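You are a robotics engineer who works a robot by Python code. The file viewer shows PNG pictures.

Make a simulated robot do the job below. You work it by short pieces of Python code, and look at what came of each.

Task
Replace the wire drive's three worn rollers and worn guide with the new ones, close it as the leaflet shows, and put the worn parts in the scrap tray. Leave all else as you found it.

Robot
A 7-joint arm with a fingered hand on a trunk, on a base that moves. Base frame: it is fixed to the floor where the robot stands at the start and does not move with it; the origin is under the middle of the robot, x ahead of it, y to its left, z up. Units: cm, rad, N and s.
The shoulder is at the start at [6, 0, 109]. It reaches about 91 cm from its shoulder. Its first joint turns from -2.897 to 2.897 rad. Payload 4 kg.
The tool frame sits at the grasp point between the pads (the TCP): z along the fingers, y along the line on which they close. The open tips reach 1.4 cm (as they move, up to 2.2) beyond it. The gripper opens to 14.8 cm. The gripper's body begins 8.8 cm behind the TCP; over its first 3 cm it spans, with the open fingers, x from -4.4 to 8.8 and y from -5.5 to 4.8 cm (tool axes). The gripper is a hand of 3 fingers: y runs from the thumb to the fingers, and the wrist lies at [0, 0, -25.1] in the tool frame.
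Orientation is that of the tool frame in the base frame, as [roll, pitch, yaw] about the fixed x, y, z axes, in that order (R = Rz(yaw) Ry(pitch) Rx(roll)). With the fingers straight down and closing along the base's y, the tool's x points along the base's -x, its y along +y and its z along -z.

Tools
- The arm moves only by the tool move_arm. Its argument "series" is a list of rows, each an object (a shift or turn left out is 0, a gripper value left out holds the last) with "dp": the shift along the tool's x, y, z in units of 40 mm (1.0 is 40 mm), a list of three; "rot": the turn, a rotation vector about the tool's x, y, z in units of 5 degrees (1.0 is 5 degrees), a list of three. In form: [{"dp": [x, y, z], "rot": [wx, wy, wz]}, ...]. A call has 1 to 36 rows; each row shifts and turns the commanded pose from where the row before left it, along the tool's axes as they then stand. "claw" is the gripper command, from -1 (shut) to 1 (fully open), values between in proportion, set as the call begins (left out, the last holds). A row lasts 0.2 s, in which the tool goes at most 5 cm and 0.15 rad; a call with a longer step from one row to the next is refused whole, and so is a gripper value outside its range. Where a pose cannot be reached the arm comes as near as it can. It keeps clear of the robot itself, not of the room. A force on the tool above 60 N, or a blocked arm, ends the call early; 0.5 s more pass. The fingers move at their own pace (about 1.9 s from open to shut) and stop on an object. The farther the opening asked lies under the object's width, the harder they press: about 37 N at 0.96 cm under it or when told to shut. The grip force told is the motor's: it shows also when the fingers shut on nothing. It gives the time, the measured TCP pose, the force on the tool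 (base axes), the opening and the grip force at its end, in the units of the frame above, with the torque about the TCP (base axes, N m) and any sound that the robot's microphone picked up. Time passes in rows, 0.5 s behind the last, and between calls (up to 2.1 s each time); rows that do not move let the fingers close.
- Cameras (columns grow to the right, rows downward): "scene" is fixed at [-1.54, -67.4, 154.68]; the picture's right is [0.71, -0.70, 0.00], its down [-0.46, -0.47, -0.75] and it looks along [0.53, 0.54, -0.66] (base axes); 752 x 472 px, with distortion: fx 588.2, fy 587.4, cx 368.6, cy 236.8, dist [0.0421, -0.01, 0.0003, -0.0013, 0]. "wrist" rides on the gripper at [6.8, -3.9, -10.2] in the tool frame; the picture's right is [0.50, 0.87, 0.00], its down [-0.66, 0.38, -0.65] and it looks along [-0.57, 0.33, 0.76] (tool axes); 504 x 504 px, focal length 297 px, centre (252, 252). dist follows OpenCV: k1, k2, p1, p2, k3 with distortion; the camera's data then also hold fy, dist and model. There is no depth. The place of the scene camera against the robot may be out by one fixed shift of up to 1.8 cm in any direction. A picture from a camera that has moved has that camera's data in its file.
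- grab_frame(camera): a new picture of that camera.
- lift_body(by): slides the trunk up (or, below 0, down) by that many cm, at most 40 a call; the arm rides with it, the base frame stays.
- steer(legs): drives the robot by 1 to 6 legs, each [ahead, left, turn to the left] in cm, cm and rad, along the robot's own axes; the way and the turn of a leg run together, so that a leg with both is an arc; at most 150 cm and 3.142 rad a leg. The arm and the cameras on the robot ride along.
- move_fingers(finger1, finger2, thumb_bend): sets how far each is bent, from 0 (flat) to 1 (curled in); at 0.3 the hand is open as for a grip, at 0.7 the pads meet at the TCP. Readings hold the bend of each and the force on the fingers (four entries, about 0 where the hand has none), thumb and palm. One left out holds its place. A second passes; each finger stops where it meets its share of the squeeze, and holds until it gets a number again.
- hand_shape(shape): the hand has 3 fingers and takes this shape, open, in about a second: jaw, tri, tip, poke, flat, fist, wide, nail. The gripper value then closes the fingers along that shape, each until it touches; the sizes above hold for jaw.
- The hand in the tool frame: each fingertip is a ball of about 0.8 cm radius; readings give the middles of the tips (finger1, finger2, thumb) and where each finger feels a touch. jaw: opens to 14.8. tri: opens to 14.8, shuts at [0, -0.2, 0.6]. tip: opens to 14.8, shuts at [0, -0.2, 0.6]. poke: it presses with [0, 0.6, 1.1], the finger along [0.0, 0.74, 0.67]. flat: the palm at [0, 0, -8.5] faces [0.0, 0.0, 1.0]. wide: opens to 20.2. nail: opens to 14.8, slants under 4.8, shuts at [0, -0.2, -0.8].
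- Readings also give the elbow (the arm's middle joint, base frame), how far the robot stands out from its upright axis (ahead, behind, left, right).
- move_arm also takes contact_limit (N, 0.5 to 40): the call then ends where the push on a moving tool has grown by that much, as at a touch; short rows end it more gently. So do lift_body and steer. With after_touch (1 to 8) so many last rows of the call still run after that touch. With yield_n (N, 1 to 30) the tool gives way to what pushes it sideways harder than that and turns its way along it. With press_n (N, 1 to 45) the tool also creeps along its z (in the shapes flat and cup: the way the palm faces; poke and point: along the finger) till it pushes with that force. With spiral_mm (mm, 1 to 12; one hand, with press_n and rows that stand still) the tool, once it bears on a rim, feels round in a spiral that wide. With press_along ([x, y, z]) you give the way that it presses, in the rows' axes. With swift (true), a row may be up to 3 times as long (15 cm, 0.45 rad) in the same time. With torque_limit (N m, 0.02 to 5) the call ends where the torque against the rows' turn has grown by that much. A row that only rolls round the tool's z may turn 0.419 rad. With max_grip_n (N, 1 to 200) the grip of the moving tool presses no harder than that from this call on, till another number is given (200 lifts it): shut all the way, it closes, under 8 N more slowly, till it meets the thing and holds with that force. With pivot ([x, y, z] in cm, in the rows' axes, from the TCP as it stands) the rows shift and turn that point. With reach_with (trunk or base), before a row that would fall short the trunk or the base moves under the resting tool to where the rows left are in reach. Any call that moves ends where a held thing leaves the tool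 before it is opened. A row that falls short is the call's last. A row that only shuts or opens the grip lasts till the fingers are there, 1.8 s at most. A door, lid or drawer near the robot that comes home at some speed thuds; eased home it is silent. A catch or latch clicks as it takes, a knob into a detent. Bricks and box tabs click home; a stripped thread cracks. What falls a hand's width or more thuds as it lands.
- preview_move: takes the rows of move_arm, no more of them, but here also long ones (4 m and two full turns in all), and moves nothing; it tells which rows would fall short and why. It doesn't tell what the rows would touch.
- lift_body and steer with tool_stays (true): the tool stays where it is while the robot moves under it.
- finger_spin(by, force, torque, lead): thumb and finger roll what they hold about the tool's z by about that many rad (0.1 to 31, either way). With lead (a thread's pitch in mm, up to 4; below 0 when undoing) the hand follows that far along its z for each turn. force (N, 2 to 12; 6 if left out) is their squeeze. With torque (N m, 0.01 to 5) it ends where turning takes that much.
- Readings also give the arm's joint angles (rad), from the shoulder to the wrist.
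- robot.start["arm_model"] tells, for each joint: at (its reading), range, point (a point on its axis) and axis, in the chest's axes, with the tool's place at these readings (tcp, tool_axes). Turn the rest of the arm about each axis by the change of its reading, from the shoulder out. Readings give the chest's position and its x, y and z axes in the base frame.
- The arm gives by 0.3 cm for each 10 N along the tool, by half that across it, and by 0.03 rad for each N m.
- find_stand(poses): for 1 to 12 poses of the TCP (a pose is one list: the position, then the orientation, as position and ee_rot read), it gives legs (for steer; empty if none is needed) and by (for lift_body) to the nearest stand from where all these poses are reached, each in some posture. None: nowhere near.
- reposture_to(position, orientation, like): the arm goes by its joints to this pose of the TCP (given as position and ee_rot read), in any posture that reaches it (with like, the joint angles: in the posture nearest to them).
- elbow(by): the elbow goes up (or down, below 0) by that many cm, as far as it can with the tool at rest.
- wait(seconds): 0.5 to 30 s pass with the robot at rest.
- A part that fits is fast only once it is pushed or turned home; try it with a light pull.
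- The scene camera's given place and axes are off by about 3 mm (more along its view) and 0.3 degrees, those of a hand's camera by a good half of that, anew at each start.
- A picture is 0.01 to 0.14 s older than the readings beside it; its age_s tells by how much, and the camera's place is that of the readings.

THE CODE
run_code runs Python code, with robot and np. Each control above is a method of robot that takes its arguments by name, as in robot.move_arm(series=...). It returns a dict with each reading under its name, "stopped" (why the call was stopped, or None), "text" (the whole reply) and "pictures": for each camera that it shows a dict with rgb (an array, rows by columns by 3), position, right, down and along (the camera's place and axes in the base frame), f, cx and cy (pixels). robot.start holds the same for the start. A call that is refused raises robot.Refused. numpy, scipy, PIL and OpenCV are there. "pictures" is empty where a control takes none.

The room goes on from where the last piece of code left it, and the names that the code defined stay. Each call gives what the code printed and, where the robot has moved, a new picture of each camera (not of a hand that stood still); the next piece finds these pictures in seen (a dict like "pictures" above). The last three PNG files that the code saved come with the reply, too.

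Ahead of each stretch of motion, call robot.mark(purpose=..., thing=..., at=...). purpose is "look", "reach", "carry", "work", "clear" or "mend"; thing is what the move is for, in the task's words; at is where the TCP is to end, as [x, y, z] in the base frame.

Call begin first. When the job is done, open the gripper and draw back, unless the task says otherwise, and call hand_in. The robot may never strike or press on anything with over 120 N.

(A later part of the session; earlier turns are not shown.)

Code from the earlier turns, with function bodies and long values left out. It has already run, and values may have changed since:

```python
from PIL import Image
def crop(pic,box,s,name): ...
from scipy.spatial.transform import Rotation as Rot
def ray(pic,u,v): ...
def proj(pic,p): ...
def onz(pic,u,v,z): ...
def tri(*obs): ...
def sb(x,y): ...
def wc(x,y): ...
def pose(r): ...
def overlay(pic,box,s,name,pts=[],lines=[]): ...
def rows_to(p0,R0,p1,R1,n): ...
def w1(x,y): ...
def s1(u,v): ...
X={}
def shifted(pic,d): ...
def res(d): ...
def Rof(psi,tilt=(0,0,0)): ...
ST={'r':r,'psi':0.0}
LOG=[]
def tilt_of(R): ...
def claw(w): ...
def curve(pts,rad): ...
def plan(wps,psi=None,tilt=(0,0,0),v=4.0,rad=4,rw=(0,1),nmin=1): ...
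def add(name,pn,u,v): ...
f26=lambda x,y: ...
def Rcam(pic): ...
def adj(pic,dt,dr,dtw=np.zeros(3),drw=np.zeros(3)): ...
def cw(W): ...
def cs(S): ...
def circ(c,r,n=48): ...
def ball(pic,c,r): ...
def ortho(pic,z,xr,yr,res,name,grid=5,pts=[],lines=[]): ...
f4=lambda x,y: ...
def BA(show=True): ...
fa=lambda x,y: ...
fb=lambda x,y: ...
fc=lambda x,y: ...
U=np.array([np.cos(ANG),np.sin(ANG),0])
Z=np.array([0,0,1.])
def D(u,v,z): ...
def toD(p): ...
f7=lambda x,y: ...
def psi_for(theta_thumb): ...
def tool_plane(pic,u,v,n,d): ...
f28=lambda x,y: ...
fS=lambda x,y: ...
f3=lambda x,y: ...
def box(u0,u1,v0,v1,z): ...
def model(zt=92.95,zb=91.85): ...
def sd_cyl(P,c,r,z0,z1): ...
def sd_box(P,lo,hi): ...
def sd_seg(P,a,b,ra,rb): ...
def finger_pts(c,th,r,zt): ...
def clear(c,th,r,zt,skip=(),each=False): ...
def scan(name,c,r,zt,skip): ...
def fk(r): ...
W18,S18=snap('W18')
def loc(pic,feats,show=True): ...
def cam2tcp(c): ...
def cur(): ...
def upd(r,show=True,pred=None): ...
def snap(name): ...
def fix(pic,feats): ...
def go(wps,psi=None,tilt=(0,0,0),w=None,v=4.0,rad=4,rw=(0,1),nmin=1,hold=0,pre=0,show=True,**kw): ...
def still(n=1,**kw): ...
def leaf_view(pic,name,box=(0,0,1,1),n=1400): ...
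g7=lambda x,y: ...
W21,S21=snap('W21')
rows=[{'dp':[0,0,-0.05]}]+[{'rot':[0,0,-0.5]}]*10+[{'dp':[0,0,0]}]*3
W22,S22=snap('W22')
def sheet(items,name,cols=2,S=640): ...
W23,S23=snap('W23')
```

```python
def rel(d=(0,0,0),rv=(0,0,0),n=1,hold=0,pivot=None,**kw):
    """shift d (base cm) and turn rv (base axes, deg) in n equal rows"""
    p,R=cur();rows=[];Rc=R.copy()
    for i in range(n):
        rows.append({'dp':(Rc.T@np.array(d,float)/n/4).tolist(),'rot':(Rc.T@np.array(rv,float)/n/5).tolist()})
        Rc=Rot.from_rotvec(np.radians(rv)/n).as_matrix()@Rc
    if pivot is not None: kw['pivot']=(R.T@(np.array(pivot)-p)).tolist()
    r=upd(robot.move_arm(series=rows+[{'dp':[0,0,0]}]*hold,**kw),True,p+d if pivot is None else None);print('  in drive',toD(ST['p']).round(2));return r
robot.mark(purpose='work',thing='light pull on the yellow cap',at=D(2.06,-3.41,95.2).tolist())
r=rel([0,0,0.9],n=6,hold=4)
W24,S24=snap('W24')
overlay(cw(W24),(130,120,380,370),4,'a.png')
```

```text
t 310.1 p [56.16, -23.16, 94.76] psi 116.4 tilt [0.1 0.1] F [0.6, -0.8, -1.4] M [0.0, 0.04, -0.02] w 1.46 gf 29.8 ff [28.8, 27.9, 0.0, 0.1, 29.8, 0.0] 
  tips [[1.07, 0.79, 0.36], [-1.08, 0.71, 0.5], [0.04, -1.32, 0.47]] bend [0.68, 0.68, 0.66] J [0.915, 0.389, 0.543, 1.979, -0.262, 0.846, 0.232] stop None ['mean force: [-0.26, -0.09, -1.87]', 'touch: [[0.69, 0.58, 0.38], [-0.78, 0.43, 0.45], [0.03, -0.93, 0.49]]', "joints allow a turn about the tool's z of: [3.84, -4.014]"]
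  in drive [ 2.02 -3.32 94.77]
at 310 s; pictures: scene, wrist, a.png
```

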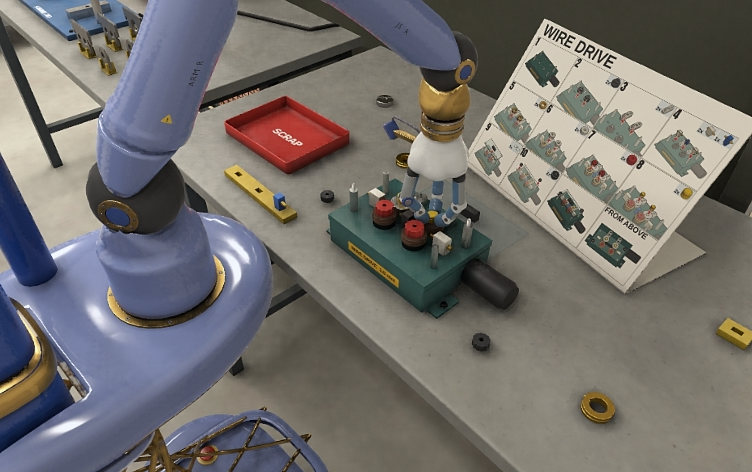

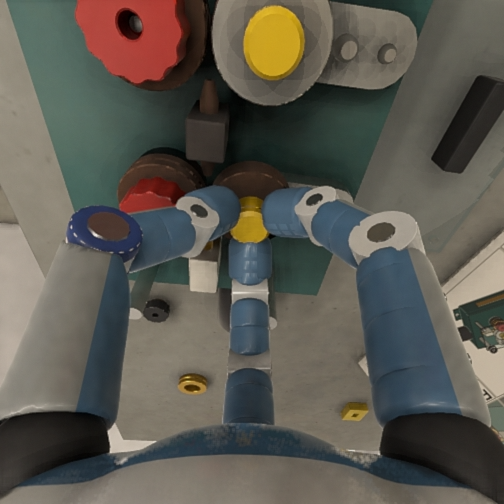

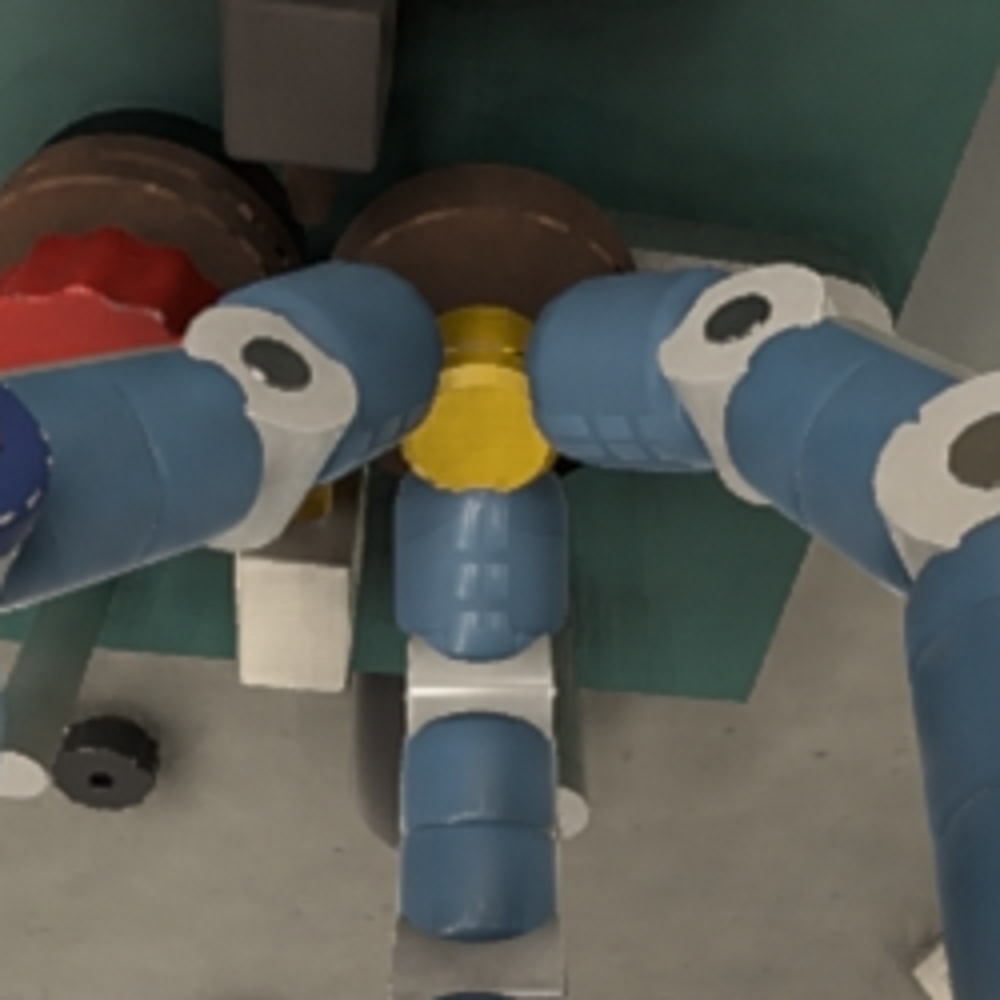

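```python
r=rel([0,0,0.3],n=3,hold=4)
W25,S25=snap('W25')
overlay(cw(W25),(130,120,380,370),4,'a.png')
```

```text
t 311.6 p [56.23, -23.21, 95.11] psi 116.4 tilt [0.1 0.2] F [-0.9, 0.7, -2.2] M [-0.01, 0.03, -0.03] w 1.46 gf 30.0 ff [29.3, 27.6, 0.0, 0.0, 29.9, 0.1] 
  tips [[1.07, 0.79, 0.36], [-1.08, 0.71, 0.5], [0.04, -1.32, 0.47]] bend [0.68, 0.68, 0.66] J [0.916, 0.386, 0.545, 1.976, -0.258, 0.853, 0.229] stop None ['mean force: [-0.1, -0.21, -2.42]', 'touch: [[0.65, 0.66, 0.36], [-0.76, 0.48, 0.54], [0.04, -0.88, 0.5]]', "joints allow a turn about the tool's z of: [3.84, -4.014]"]
  in drive [ 2.05 -3.33 95.08]
at 312 s; pictures: scene, wrist, a.png
```

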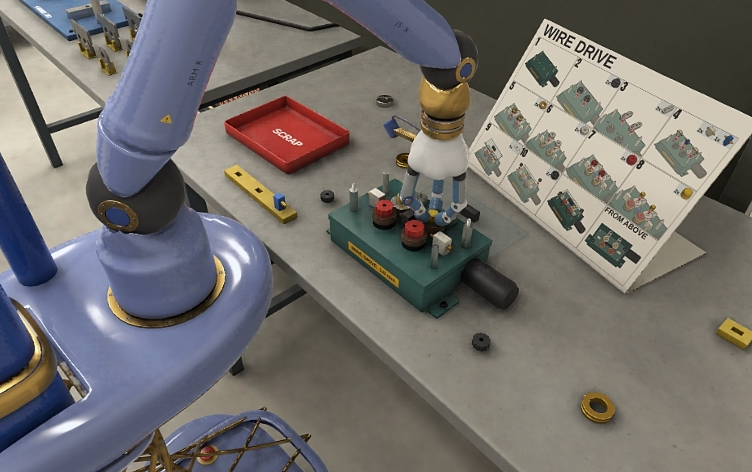

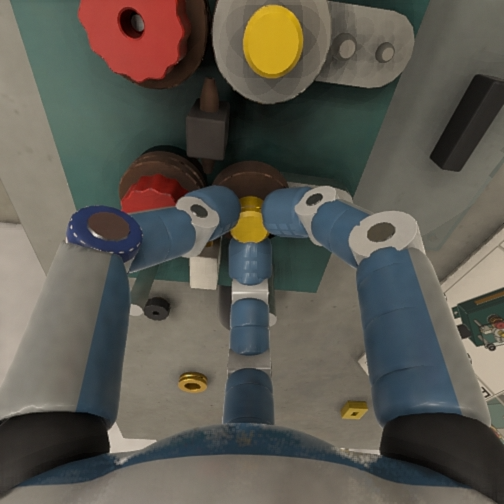

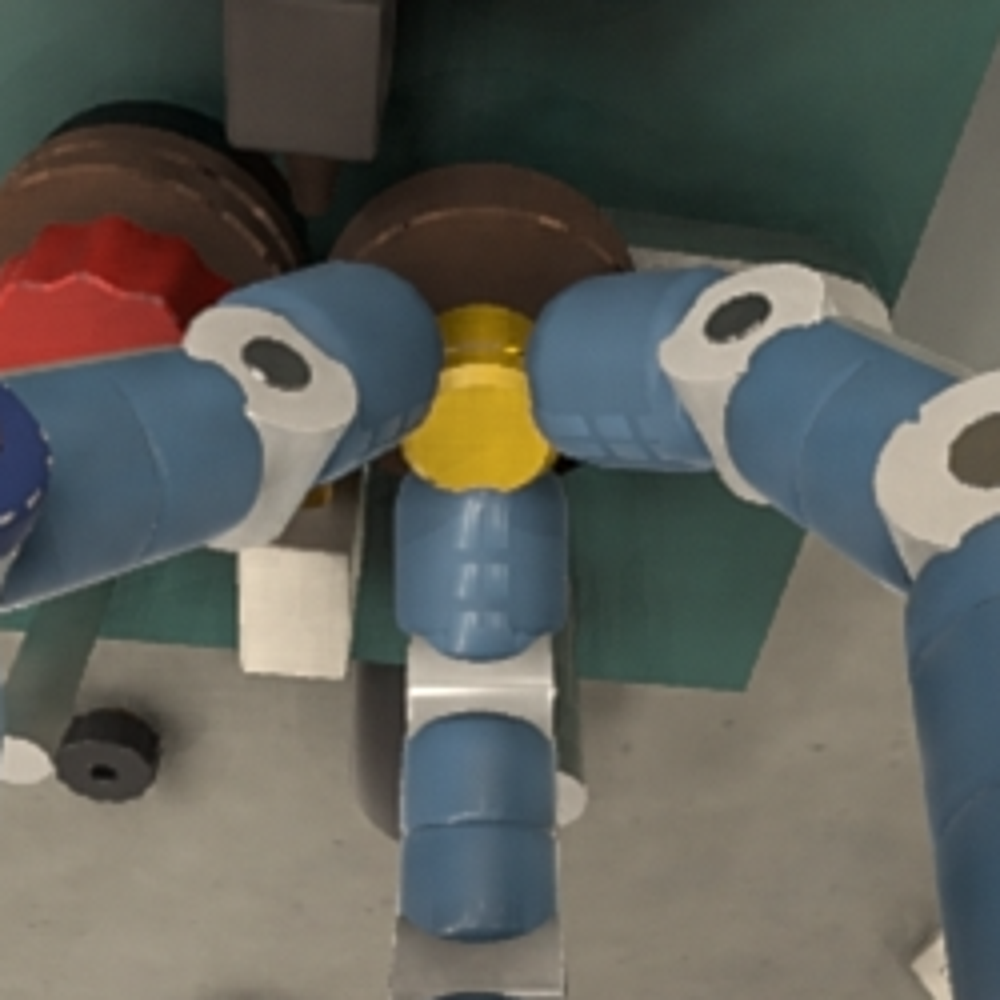

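```python
robot.mark(purpose='work',thing='twist the yellow cap loose',at=D(2.06,-3.45,94.75).tolist())
rel([0,0,-0.35],n=2)
r=rel([0,-0.1,0],rv=[0,0,45],n=15,hold=3,torque_limit=0.4)
W26,S26=snap('W26')
overlay(cw(W26),(130,120,380,370),4,'a.png')
```

```text
t 312.4 p [56.15, -23.21, 94.85] psi 116.4 tilt [0.1 0.1] F [-0.6, -0.2, -0.1] M [0.0, 0.07, 0.04] w 1.46 gf 29.8 ff [29.1, 27.5, 0.0, 0.1, 30.8, 0.1] 
  tips [[1.09, 0.73, 0.45], [-1.08, 0.71, 0.5], [0.04, -1.32, 0.47]] bend [0.68, 0.68, 0.66] J [0.915, 0.389, 0.543, 1.977, -0.262, 0.846, 0.23] stop None ['touch: [[0.7, 0.62, 0.4], [-0.69, 0.38, 0.45], [0.02, -0.88, 0.54]]', "joints allow a turn about the tool's z of: [3.84, -4.014]"]
  in drive [ 2.03 -3.35 94.79]
t 318.1 p [56.19, -23.42, 94.79] psi 72.1 tilt [-0.1  0.1] F [-0.8, -5.3, -1.1] M [-0.05, 0.01, -0.39] w 1.33 gf 29.9 ff [34.4, 32.5, 0.1, 0.0, 32.2, 0.0] 
  tips [[0.75, 1.01, 0.36], [-1.05, 0.56, 0.57], [-0.04, -1.42, 0.6]] bend [0.69, 0.68, 0.66] J [1.031, 0.422, 0.686, 1.977, -0.353, 0.86, -0.468] stop None ['mean force: [0.09, -4.53, -0.71]', 'touch: [[0.48, 0.66, 0.49], [-0.66, 0.35, 0.52], [-0.03, -0.93, 0.51]]', "joints allow a turn about the tool's z of: [3.84, -3.142]"]
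  in drive [ 2.08 -3.59 94.79]
at 318 s; pictures: scene, wrist, a.png
```

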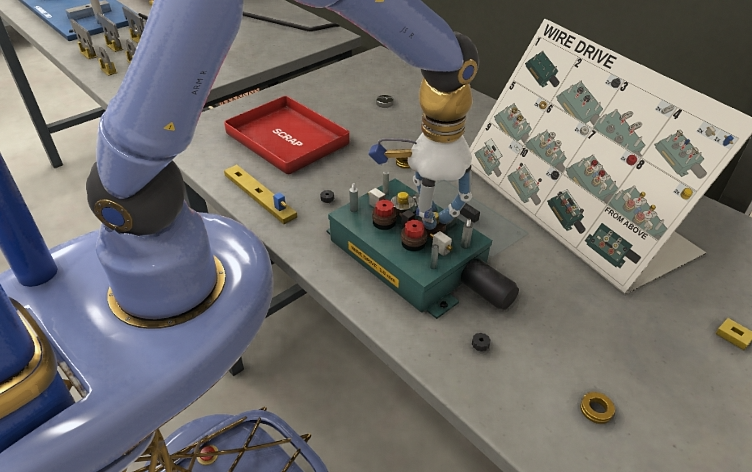

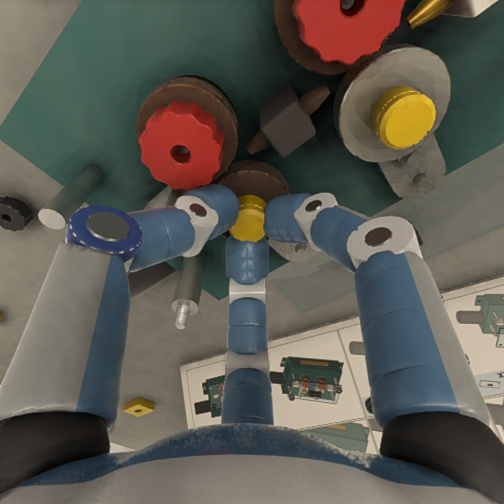

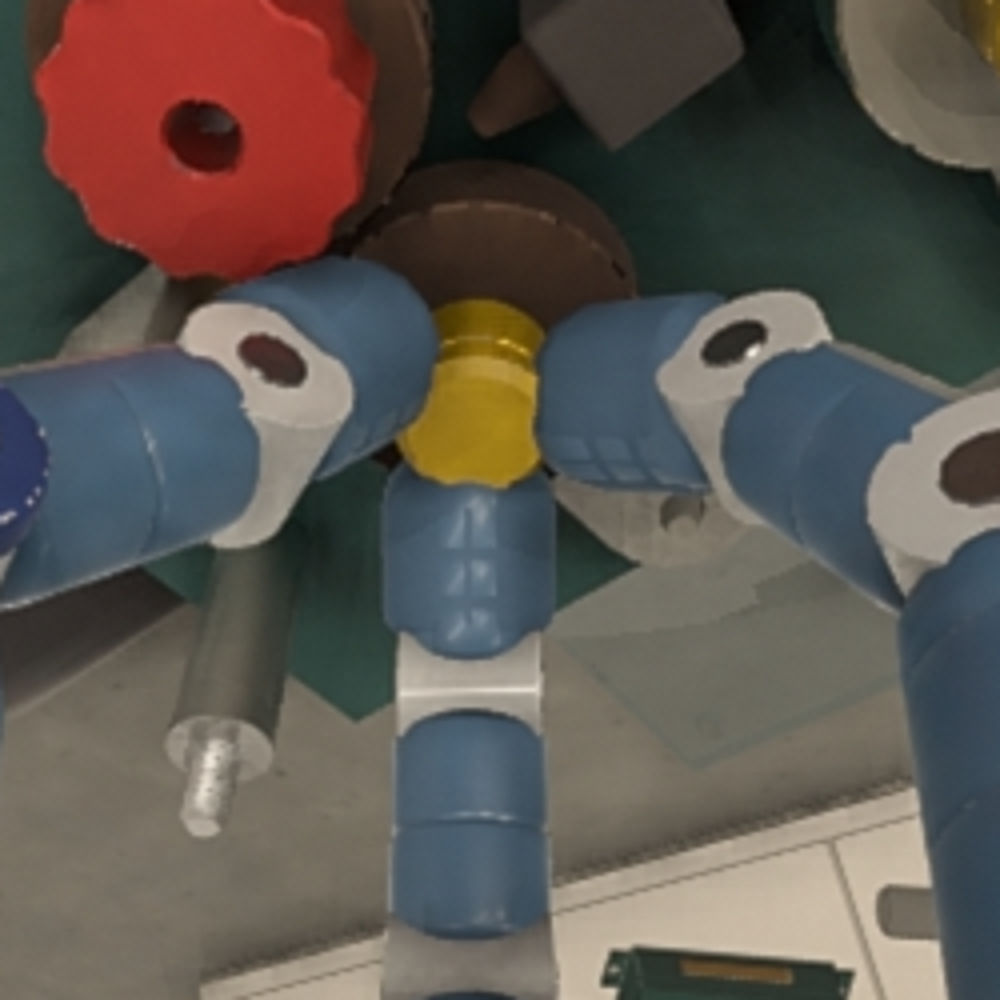

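```python
robot.mark(purpose='work',thing='pull the yellow cap off while twisting',at=D(2.06,-3.55,95.4).tolist())
r=rel([0,0,0.55],n=3,hold=2)
W27,S27=snap('W27')
overlay(cw(W27),(130,120,380,370),4,'a.png')
```

```text
t 319.1 p [55.41, -23.24, 95.06] psi 71.8 tilt [0.2 0.6] F [-9.0, -1.8, 3.9] M [0.03, 0.06, -0.05] w 0.0 gf 30.1 ff [0.0, 0.0, 0.0, 0.0, 0.1, 0.1] 
  tips [[0.93, -1.22, -0.06], [1.47, 0.31, -0.75], [0.06, -0.37, 0.19]] bend [0.74, 0.8, 0.71] J [1.042, 0.412, 0.691, 1.988, -0.342, 0.869, -0.483] stop stopped in row 3: the held thing left the tool; the commanded pose is now the measured one ["joints allow a turn about the tool's z of: [3.84, -3.142]", 'stopped in row 3: the held thing left the tool; the commanded pose is now the measured one']
  in drive [ 1.27 -3.45 95.  ]
at 319 s; pictures: scene, wrist, a.png
```

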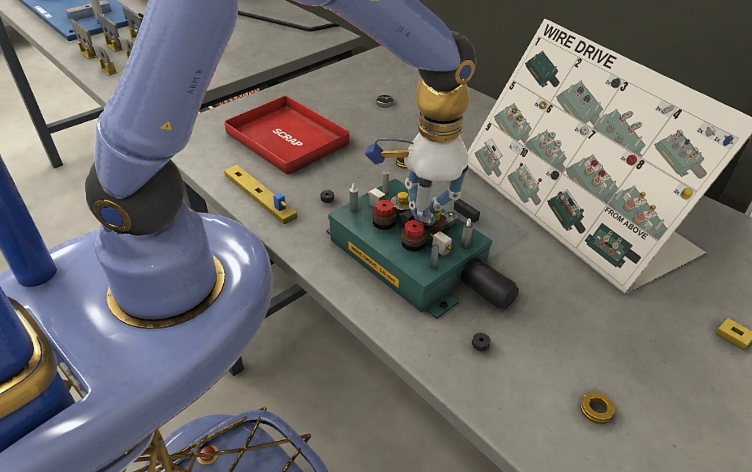

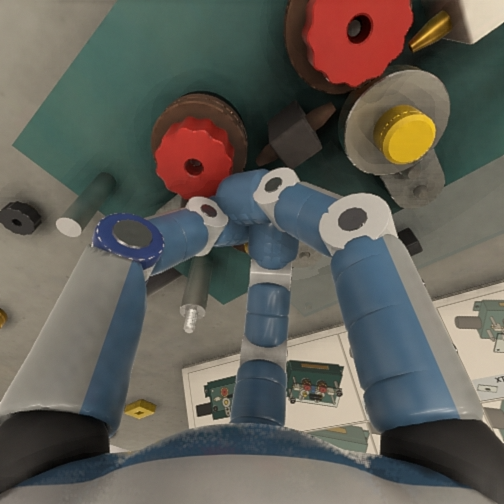

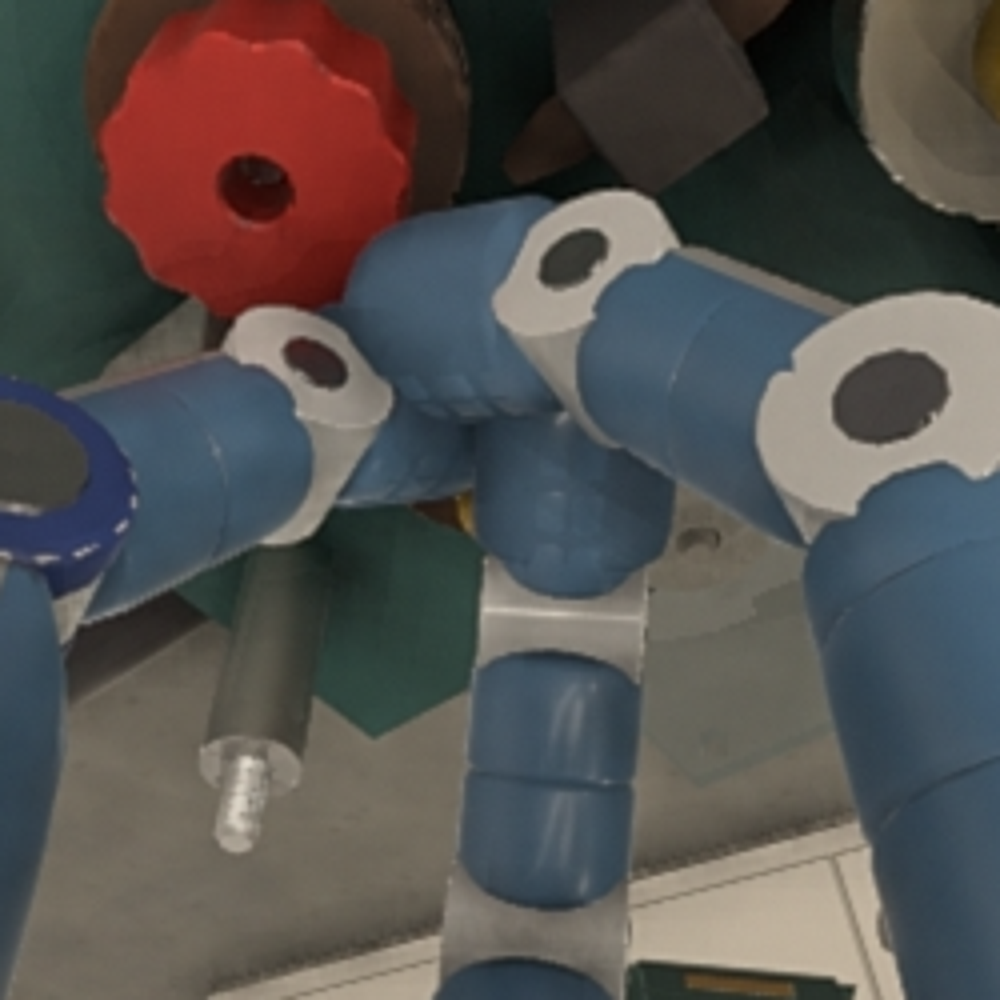

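```python
crop(S27,(395,175,475,255),12,'b.png')
robot.mark(purpose='mend',thing='lift clear and reopen the fingers over the yellow cap',at=D(2.06,-3.41,97.5).tolist())
p,R=cur()
go([p+1.5*Z,D(2.06,-3.41,97.5)],psi=80,w=3.6,v=1.0,rad=1,hold=2)
W28,S28=snap('W28')
overlay(cw(W28),(100,60,400,360),4,'a.png',[],model(93.12))
crop(S28,(395,175,475,255),12,'c.png')
```

```text
t 320.5 p [56.76, -23.14, 97.33] psi 79.6 tilt [-0.2 -0.2] F [-0.3, -0.3, -0.4] M [0.0, 0.0, -0.01] w 3.64 gf 0.1 ff [0.1, 0.1, 0.0, 0.1, 0.0, 0.1] 
  tips [[2.22, 1.25, 0.66], [-2.25, 1.33, 0.61], [0.03, -2.62, 0.54]] bend [0.6, 0.6, 0.61] J [1.018, 0.375, 0.675, 1.939, -0.293, 0.922, -0.377] stop None ['mean force: [-0.12, 0.19, -0.27]', "joints allow a turn about the tool's z of: [3.665, -3.316]"]
  in drive [ 2.57 -3.34 97.35]
at 320 s; pictures: scene, wrist, b.png, a.png, c.png
```

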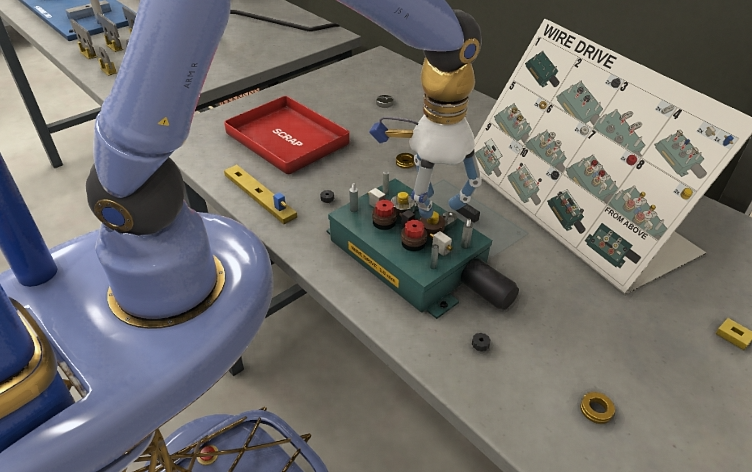

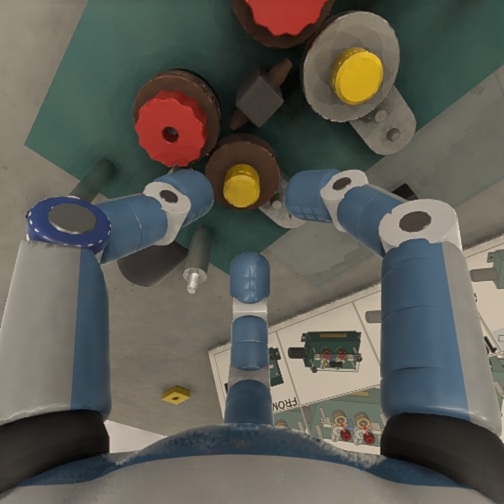

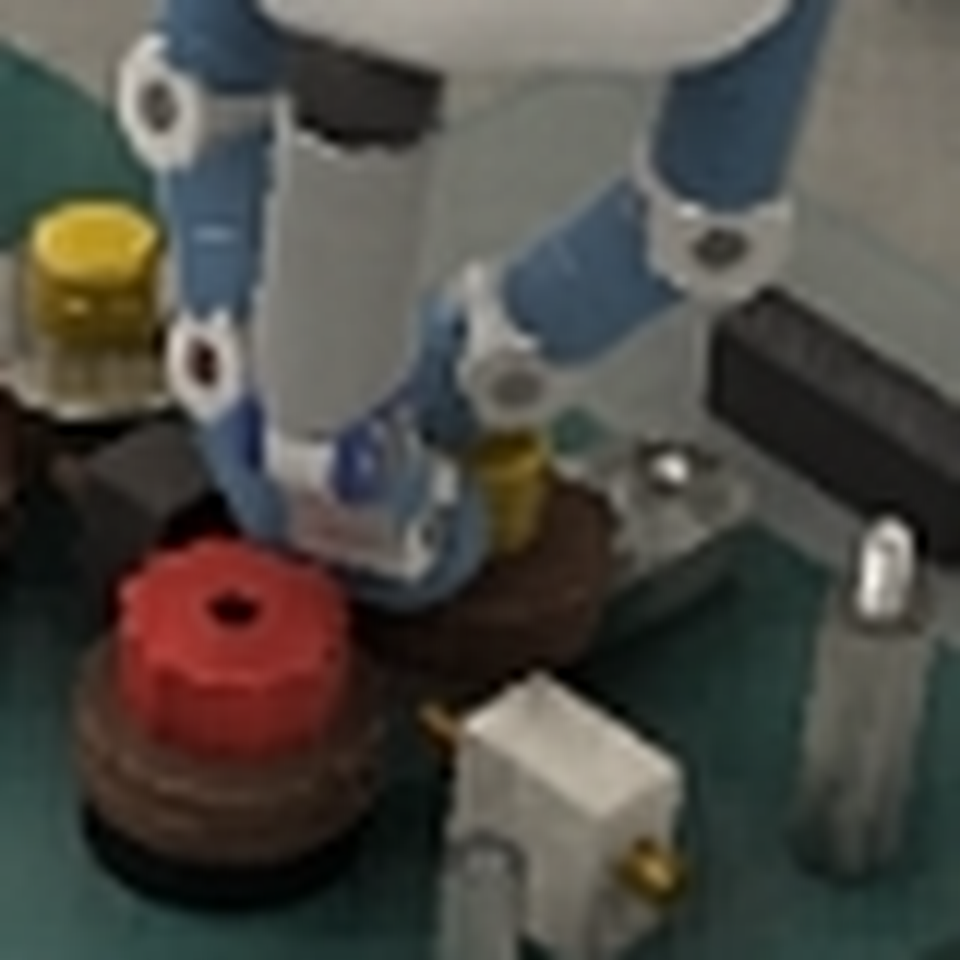

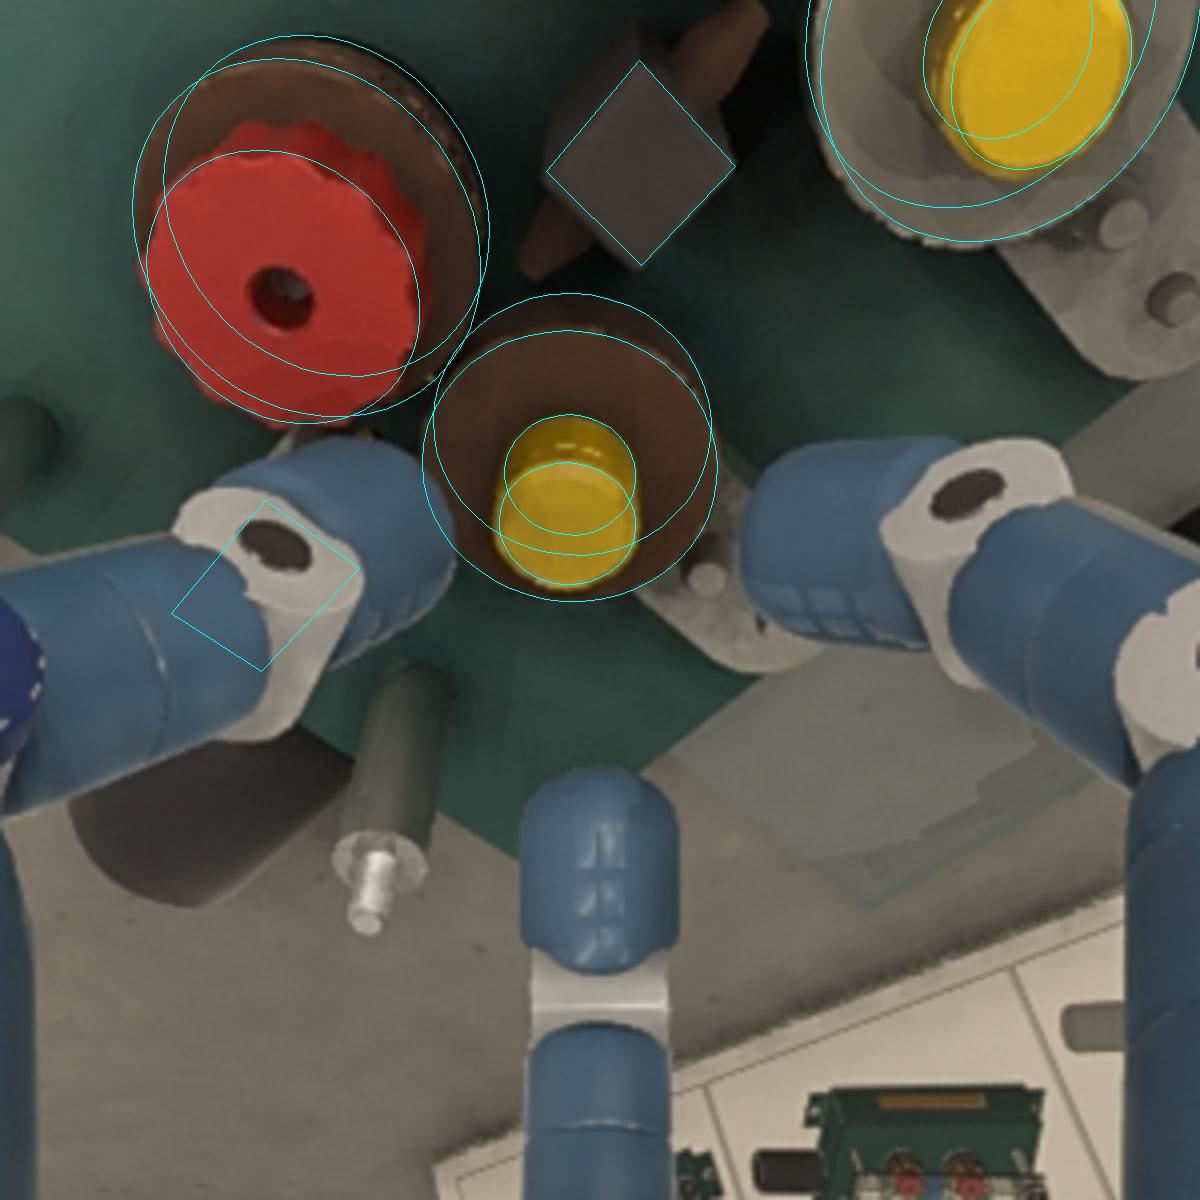

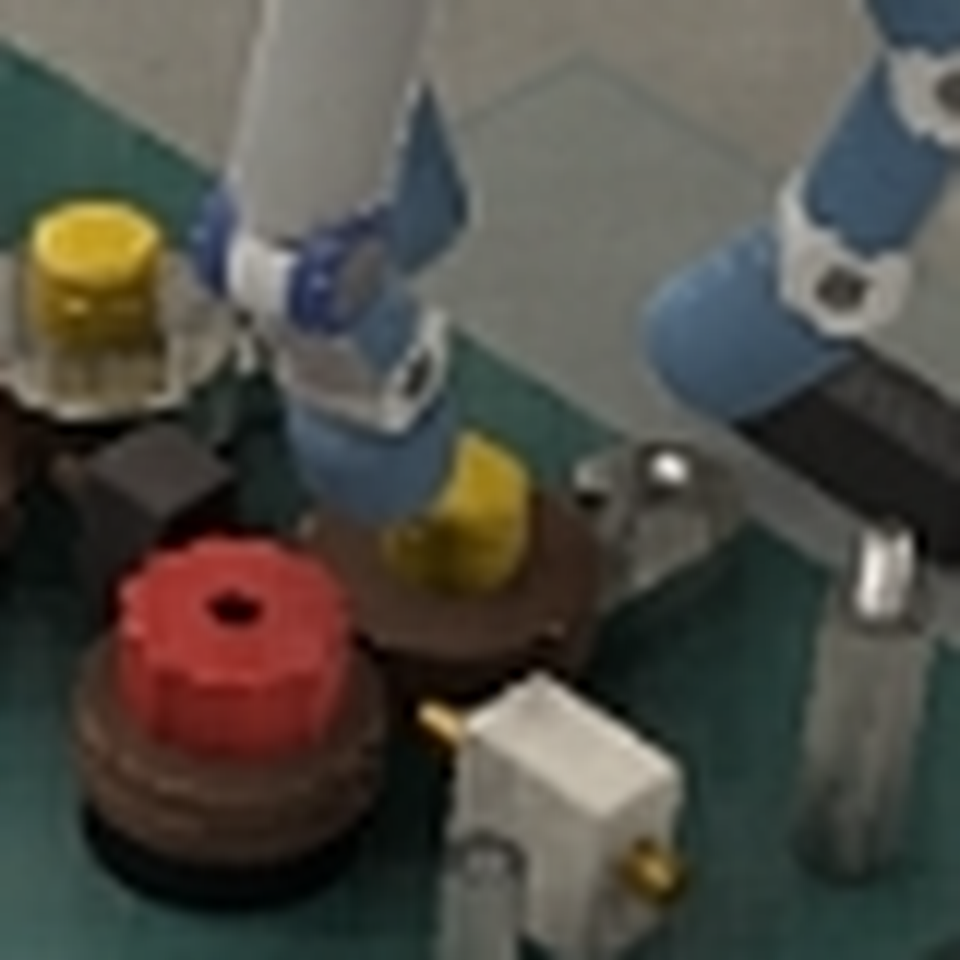

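```python
h4=lambda x,y:(100+x/4-.5,60+y/4-.5)
c28=fix(W28,[(D(-2.06,-3.41,94.5),h4(281,298)),(D(.72,.72,93.6),h4(736,166)),(D(.72,-.72,93.6),h4(641,268)),(D(-.72,-.72,93.6),h4(545,173)),(D(3.58,-9.18,95.08),h4(379,863)),(X['studR'],h4(365,921)),(X['cNR'],(24,146)),(D(2.06,3.41,94.4),(358.5,77.5))])
print(toD(onz(c28,*h4(566,529),94.4)))
t=D(2.07,-3.42,94.78)
robot.mark(purpose='mend',thing='grip the yellow cap anew',at=t.tolist())
r=go([[t[0],t[1],96.8],[t[0],t[1],96.2]],psi=psi_for(140),w=2.7,v=1.0,rad=0.5)
W29,S29=snap('W29')
overlay(cw(W29),(130,120,380,370),4,'a.png',[cur()[0]-1.8*Z],[circ(D(2.07,-3.42,94.4),.88)])
```

```text
loc [ 0.02  0.   -0.07] [ 0.17  0.11 -0.14] res [ 0.1  0.4 -0.8  0.3 -0.5 -0.1 -0.4 -0.1  0.3  0.3  2.3 -0.4 -0.2 -2.5
  0.7  0.4]
tcp in drive [ 2.57 -3.41 97.3 ] was [ 2.56 -3.36 97.36]
[ 2.06684155 -3.41151787 94.4       ]
t 322.4 p [56.16, -23.21, 96.4] psi 133.4 tilt [-0.2 -0.2] F [-0.5, 0.6, -0.1] M [0.03, 0.0, 0.0] w 2.84 gf 0.0 ff [0.1, 0.1, 0.1, 0.0, 0.0, 0.1] 
  tips [[1.93, 1.04, 0.47], [-1.8, 1.0, 0.57], [0.03, -2.12, 0.59]] bend [0.63, 0.63, 0.62] J [0.845, 0.34, 0.454, 1.967, -0.194, 0.873, 0.468] stop None ["joints allow a turn about the tool's z of: [2.793, -4.189]"]
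  in drive [ 2.03 -3.41 96.33]
at 322 s; pictures: scene, wrist, a.png
```

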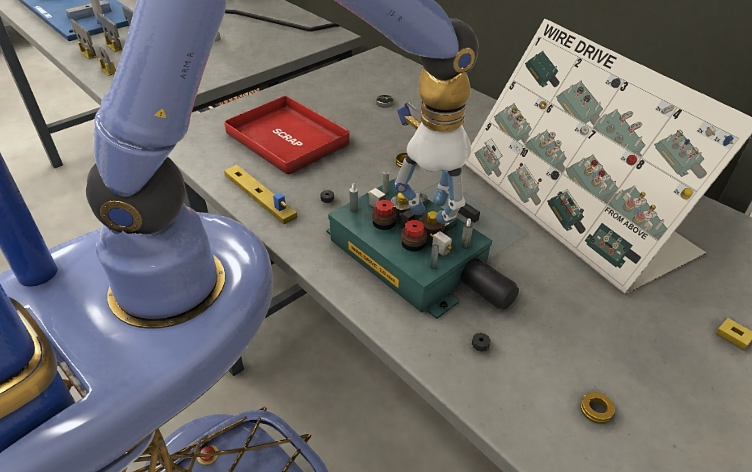

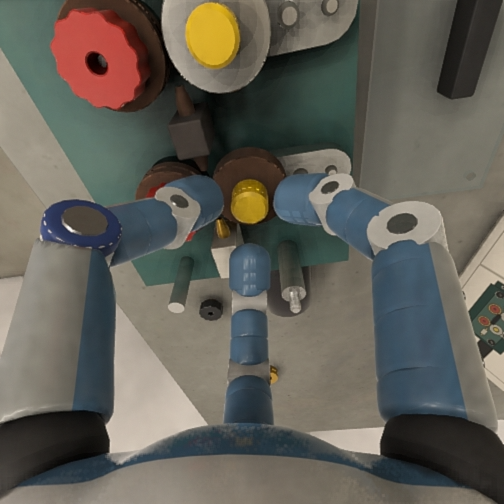

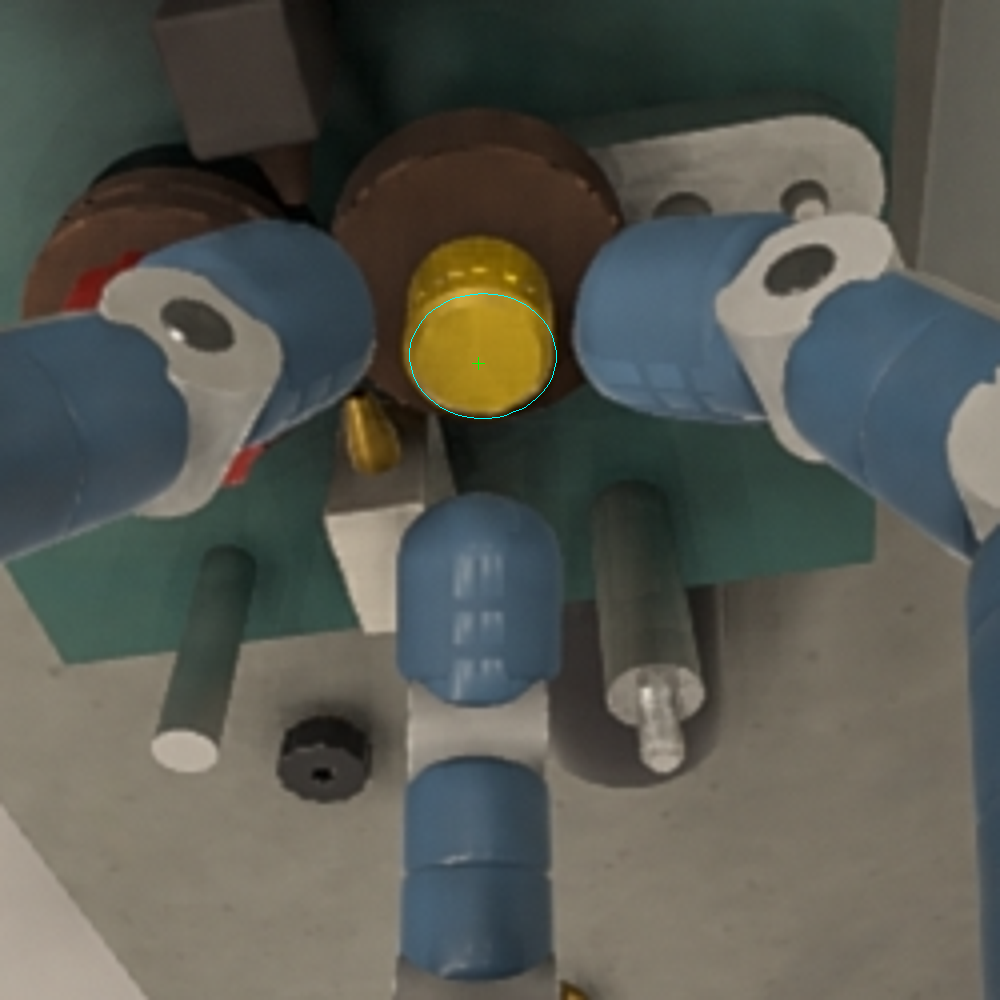

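```python
p,R=cur()
go([p[0],p[1],94.83],v=0.8,contact_limit=3)
still(8,claw=-1,max_grip_n=18)
robot.mark(purpose='work',thing='pull the yellow cap off, leaning it so the arm binds',at=D(2.6,-3.42,95.3).tolist())
r=rel(0.55*U+0.3*Z,n=4,hold=3)
W30,S30=snap('W30')
overlay(cw(W30),(130,120,380,370),4,'a.png')
```

```text
t 323.4 p [56.04, -23.14, 94.78] psi 133.4 tilt [0.3 0.3] F [0.4, 0.7, -0.1] M [0.02, -0.03, -0.02] w 2.84 gf 0.1 ff [0.0, 0.0, 0.0, 0.0, 0.0, 0.0] 
  tips [[1.93, 1.04, 0.47], [-1.8, 1.0, 0.57], [0.03, -2.12, 0.59]] bend [0.63, 0.63, 0.62] J [0.833, 0.375, 0.442, 1.976, -0.208, 0.841, 0.48] stop None ["joints allow a turn about the tool's z of: [2.793, -4.189]"]
  in drive [ 1.97 -3.36 94.81]
t 326.3 p [56.03, -23.14, 94.76] psi 133.4 tilt [0.3 0.3] F [0.2, 0.3, 0.0] M [-0.01, -0.01, 0.03] w 1.53 gf 12.6 ff [12.2, 12.0, 0.0, 0.0, 11.4, 0.1] 
  tips [[1.28, 0.66, 0.47], [-1.2, 0.73, 0.55], [-0.06, -1.27, 0.46]] bend [0.67, 0.67, 0.66] J [0.834, 0.374, 0.442, 1.977, -0.208, 0.841, 0.478] stop None ['mean force: [-0.02, 0.15, 0.05]', 'touch: [[0.84, 0.52, 0.49], [-0.79, 0.49, 0.57], [-0.03, -0.77, 0.45]]', "joints allow a turn about the tool's z of: [2.793, -4.189]"]
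t 327.8 p [56.43, -23.23, 95.2] psi 133.4 tilt [0.4 0.6] F [-6.8, 2.1, -1.0] M [-0.02, 0.12, 0.02] w 1.56 gf 18.0 ff [13.2, 15.3, 0.0, 0.0, 18.5, 0.1] 
  tips [[1.25, 0.64, 0.53], [-1.29, 0.59, 0.48], [0.03, -1.38, 0.5]] bend [0.68, 0.67, 0.66] J [0.826, 0.38, 0.44, 1.957, -0.209, 0.862, 0.482] stop None ['mean force: [-7.28, 1.5, -1.26]', 'touch: [[0.72, 0.38, 0.39], [-0.86, 0.41, 0.48], [-0.06, -0.93, 0.45]]', "joints allow a turn about the tool's z of: [2.793, -4.189]"]
  in drive [ 2.26 -3.4  95.15]
at 328 s; pictures: scene, wrist, a.png
```

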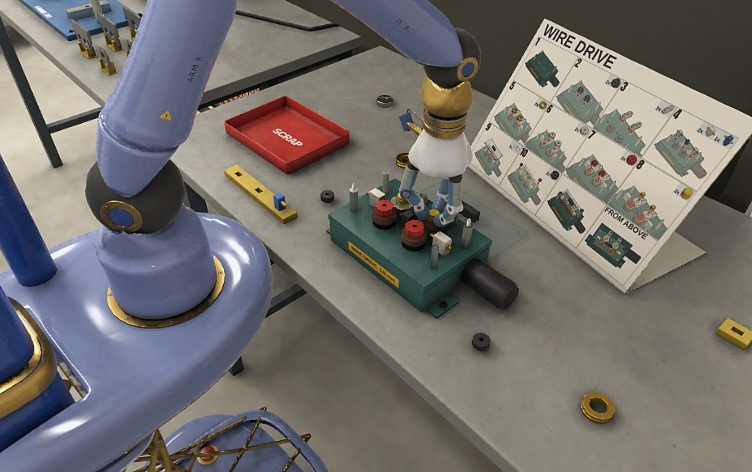

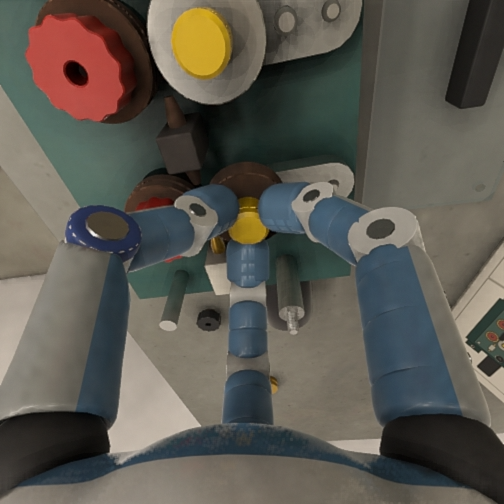

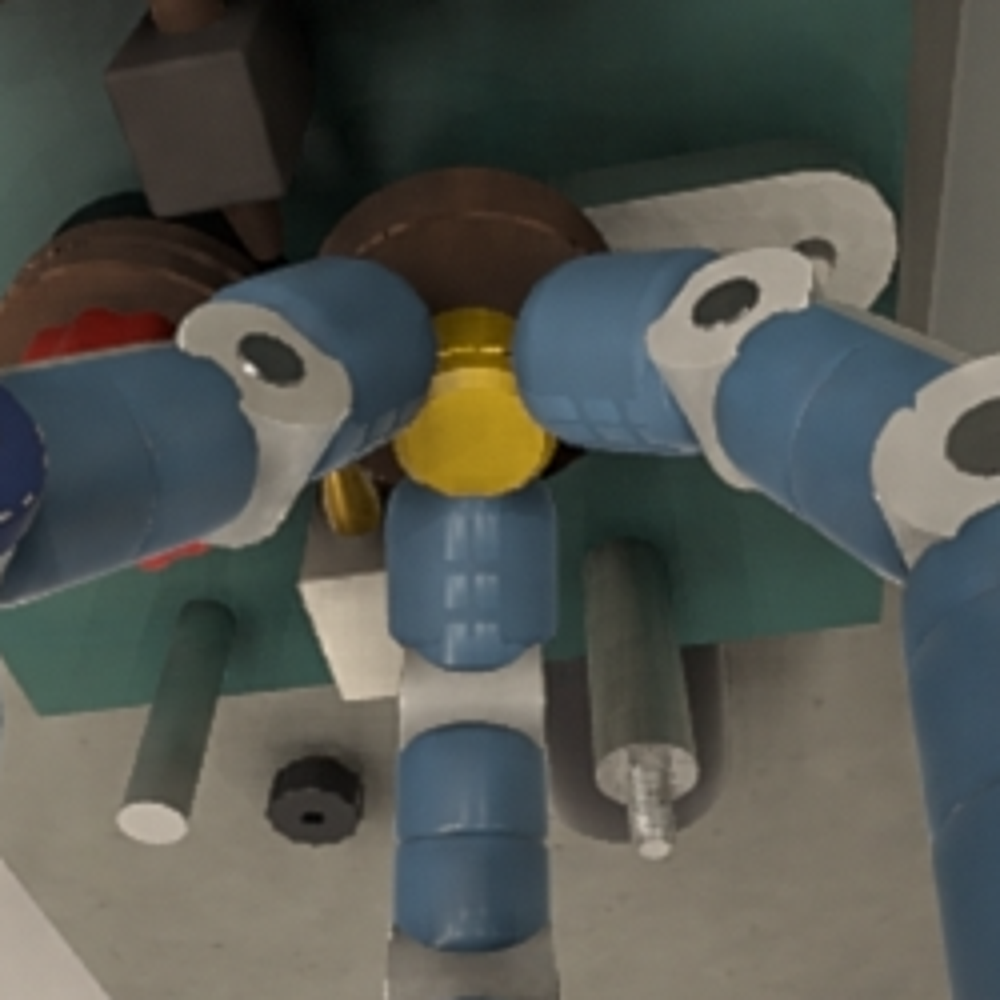

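```python
r=rel(0.4*Z,n=3,hold=2)
W31,S31=snap('W31')
overlay(cw(W31),(130,120,380,370),4,'a.png')
```

```text
t 328.9 p [56.38, -23.17, 95.22] psi 133.4 tilt [0.4 0.6] F [-4.8, 1.2, -6.3] M [0.05, 0.12, 0.05] w 1.56 gf 18.4 ff [13.8, 14.6, 0.1, 0.0, 16.7, 0.0] 
  tips [[1.25, 0.64, 0.53], [-1.22, 0.7, 0.43], [0.03, -1.38, 0.5]] bend [0.68, 0.67, 0.66] J [0.827, 0.379, 0.442, 1.955, -0.206, 0.866, 0.48] stop None ['mean force: [-5.48, 2.12, -5.83]', 'touch: [[0.84, 0.38, 0.37], [-0.78, 0.36, 0.5], [-0.01, -0.93, 0.49]]', "joints allow a turn about the tool's z of: [2.793, -4.189]"]
  in drive [ 2.25 -3.34 95.2 ]
at 329 s; pictures: scene, wrist, a.png
```

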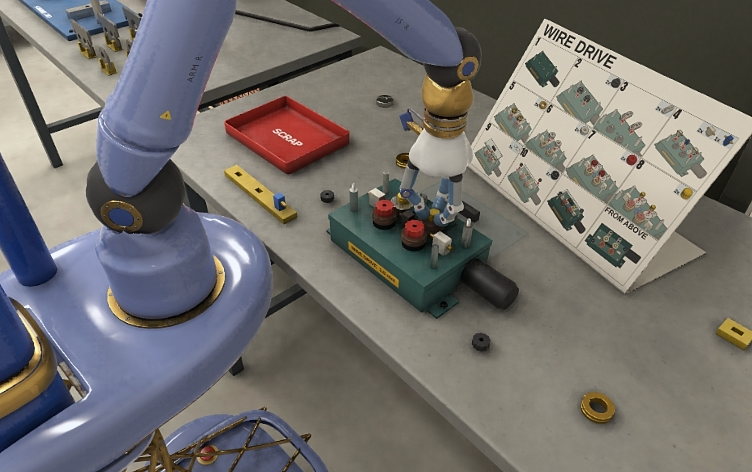

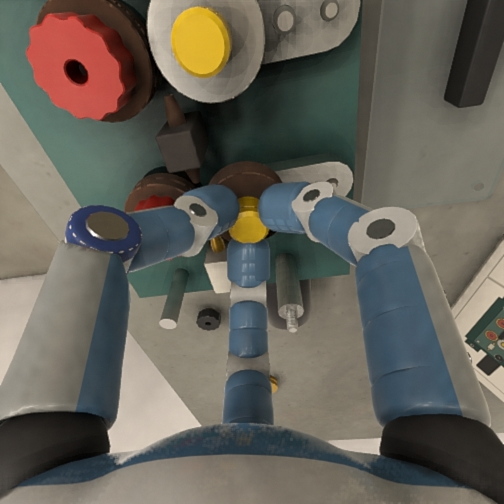

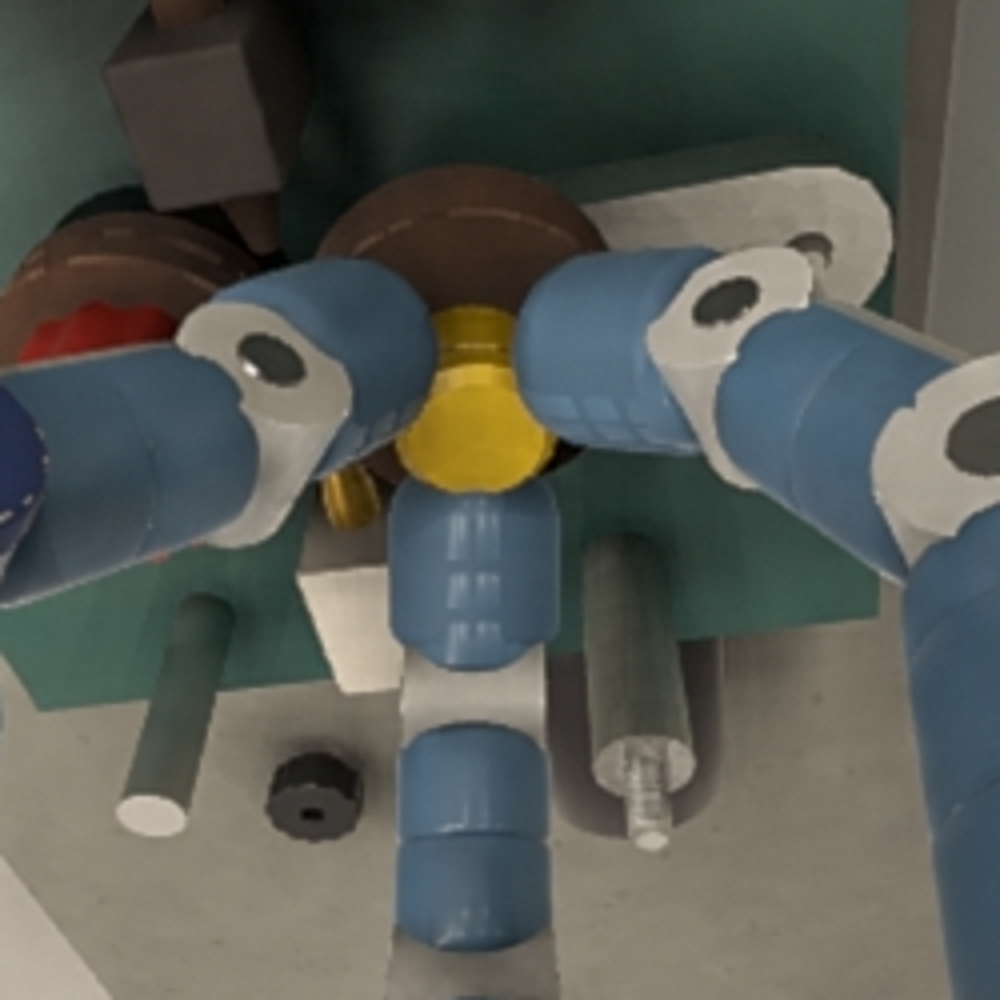

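```python
r=rel(0.5*Z+0.05*U,n=3,hold=2)
W32,S32=snap('W32')
overlay(cw(W32),(130,120,380,370),4,'a.png')
```

```text
t 330.2 p [56.61, -23.28, 96.11] psi 133.4 tilt [0.3 0.2] F [0.6, 0.3, -0.1] M [0.01, 0.01, -0.02] w 1.62 gf 12.3 ff [11.8, 12.0, 0.0, 0.1, 9.9, 0.0] 
  tips [[1.32, 0.74, 0.49], [-1.22, 0.7, 0.43], [0.03, -1.21, 0.63]] bend [0.67, 0.67, 0.66] J [0.829, 0.367, 0.445, 1.941, -0.197, 0.883, 0.475] stop None ['mean force: [-0.12, 0.14, -0.12]', 'touch: [[0.77, 0.47, 0.51], [-0.84, 0.49, 0.51], [0.02, -0.8, 0.56]]', "joints allow a turn about the tool's z of: [2.793, -4.189]", 'heard: pop']
  in drive [ 2.54 -3.4  96.06]
at 330 s; pictures: scene, wrist, a.png
```

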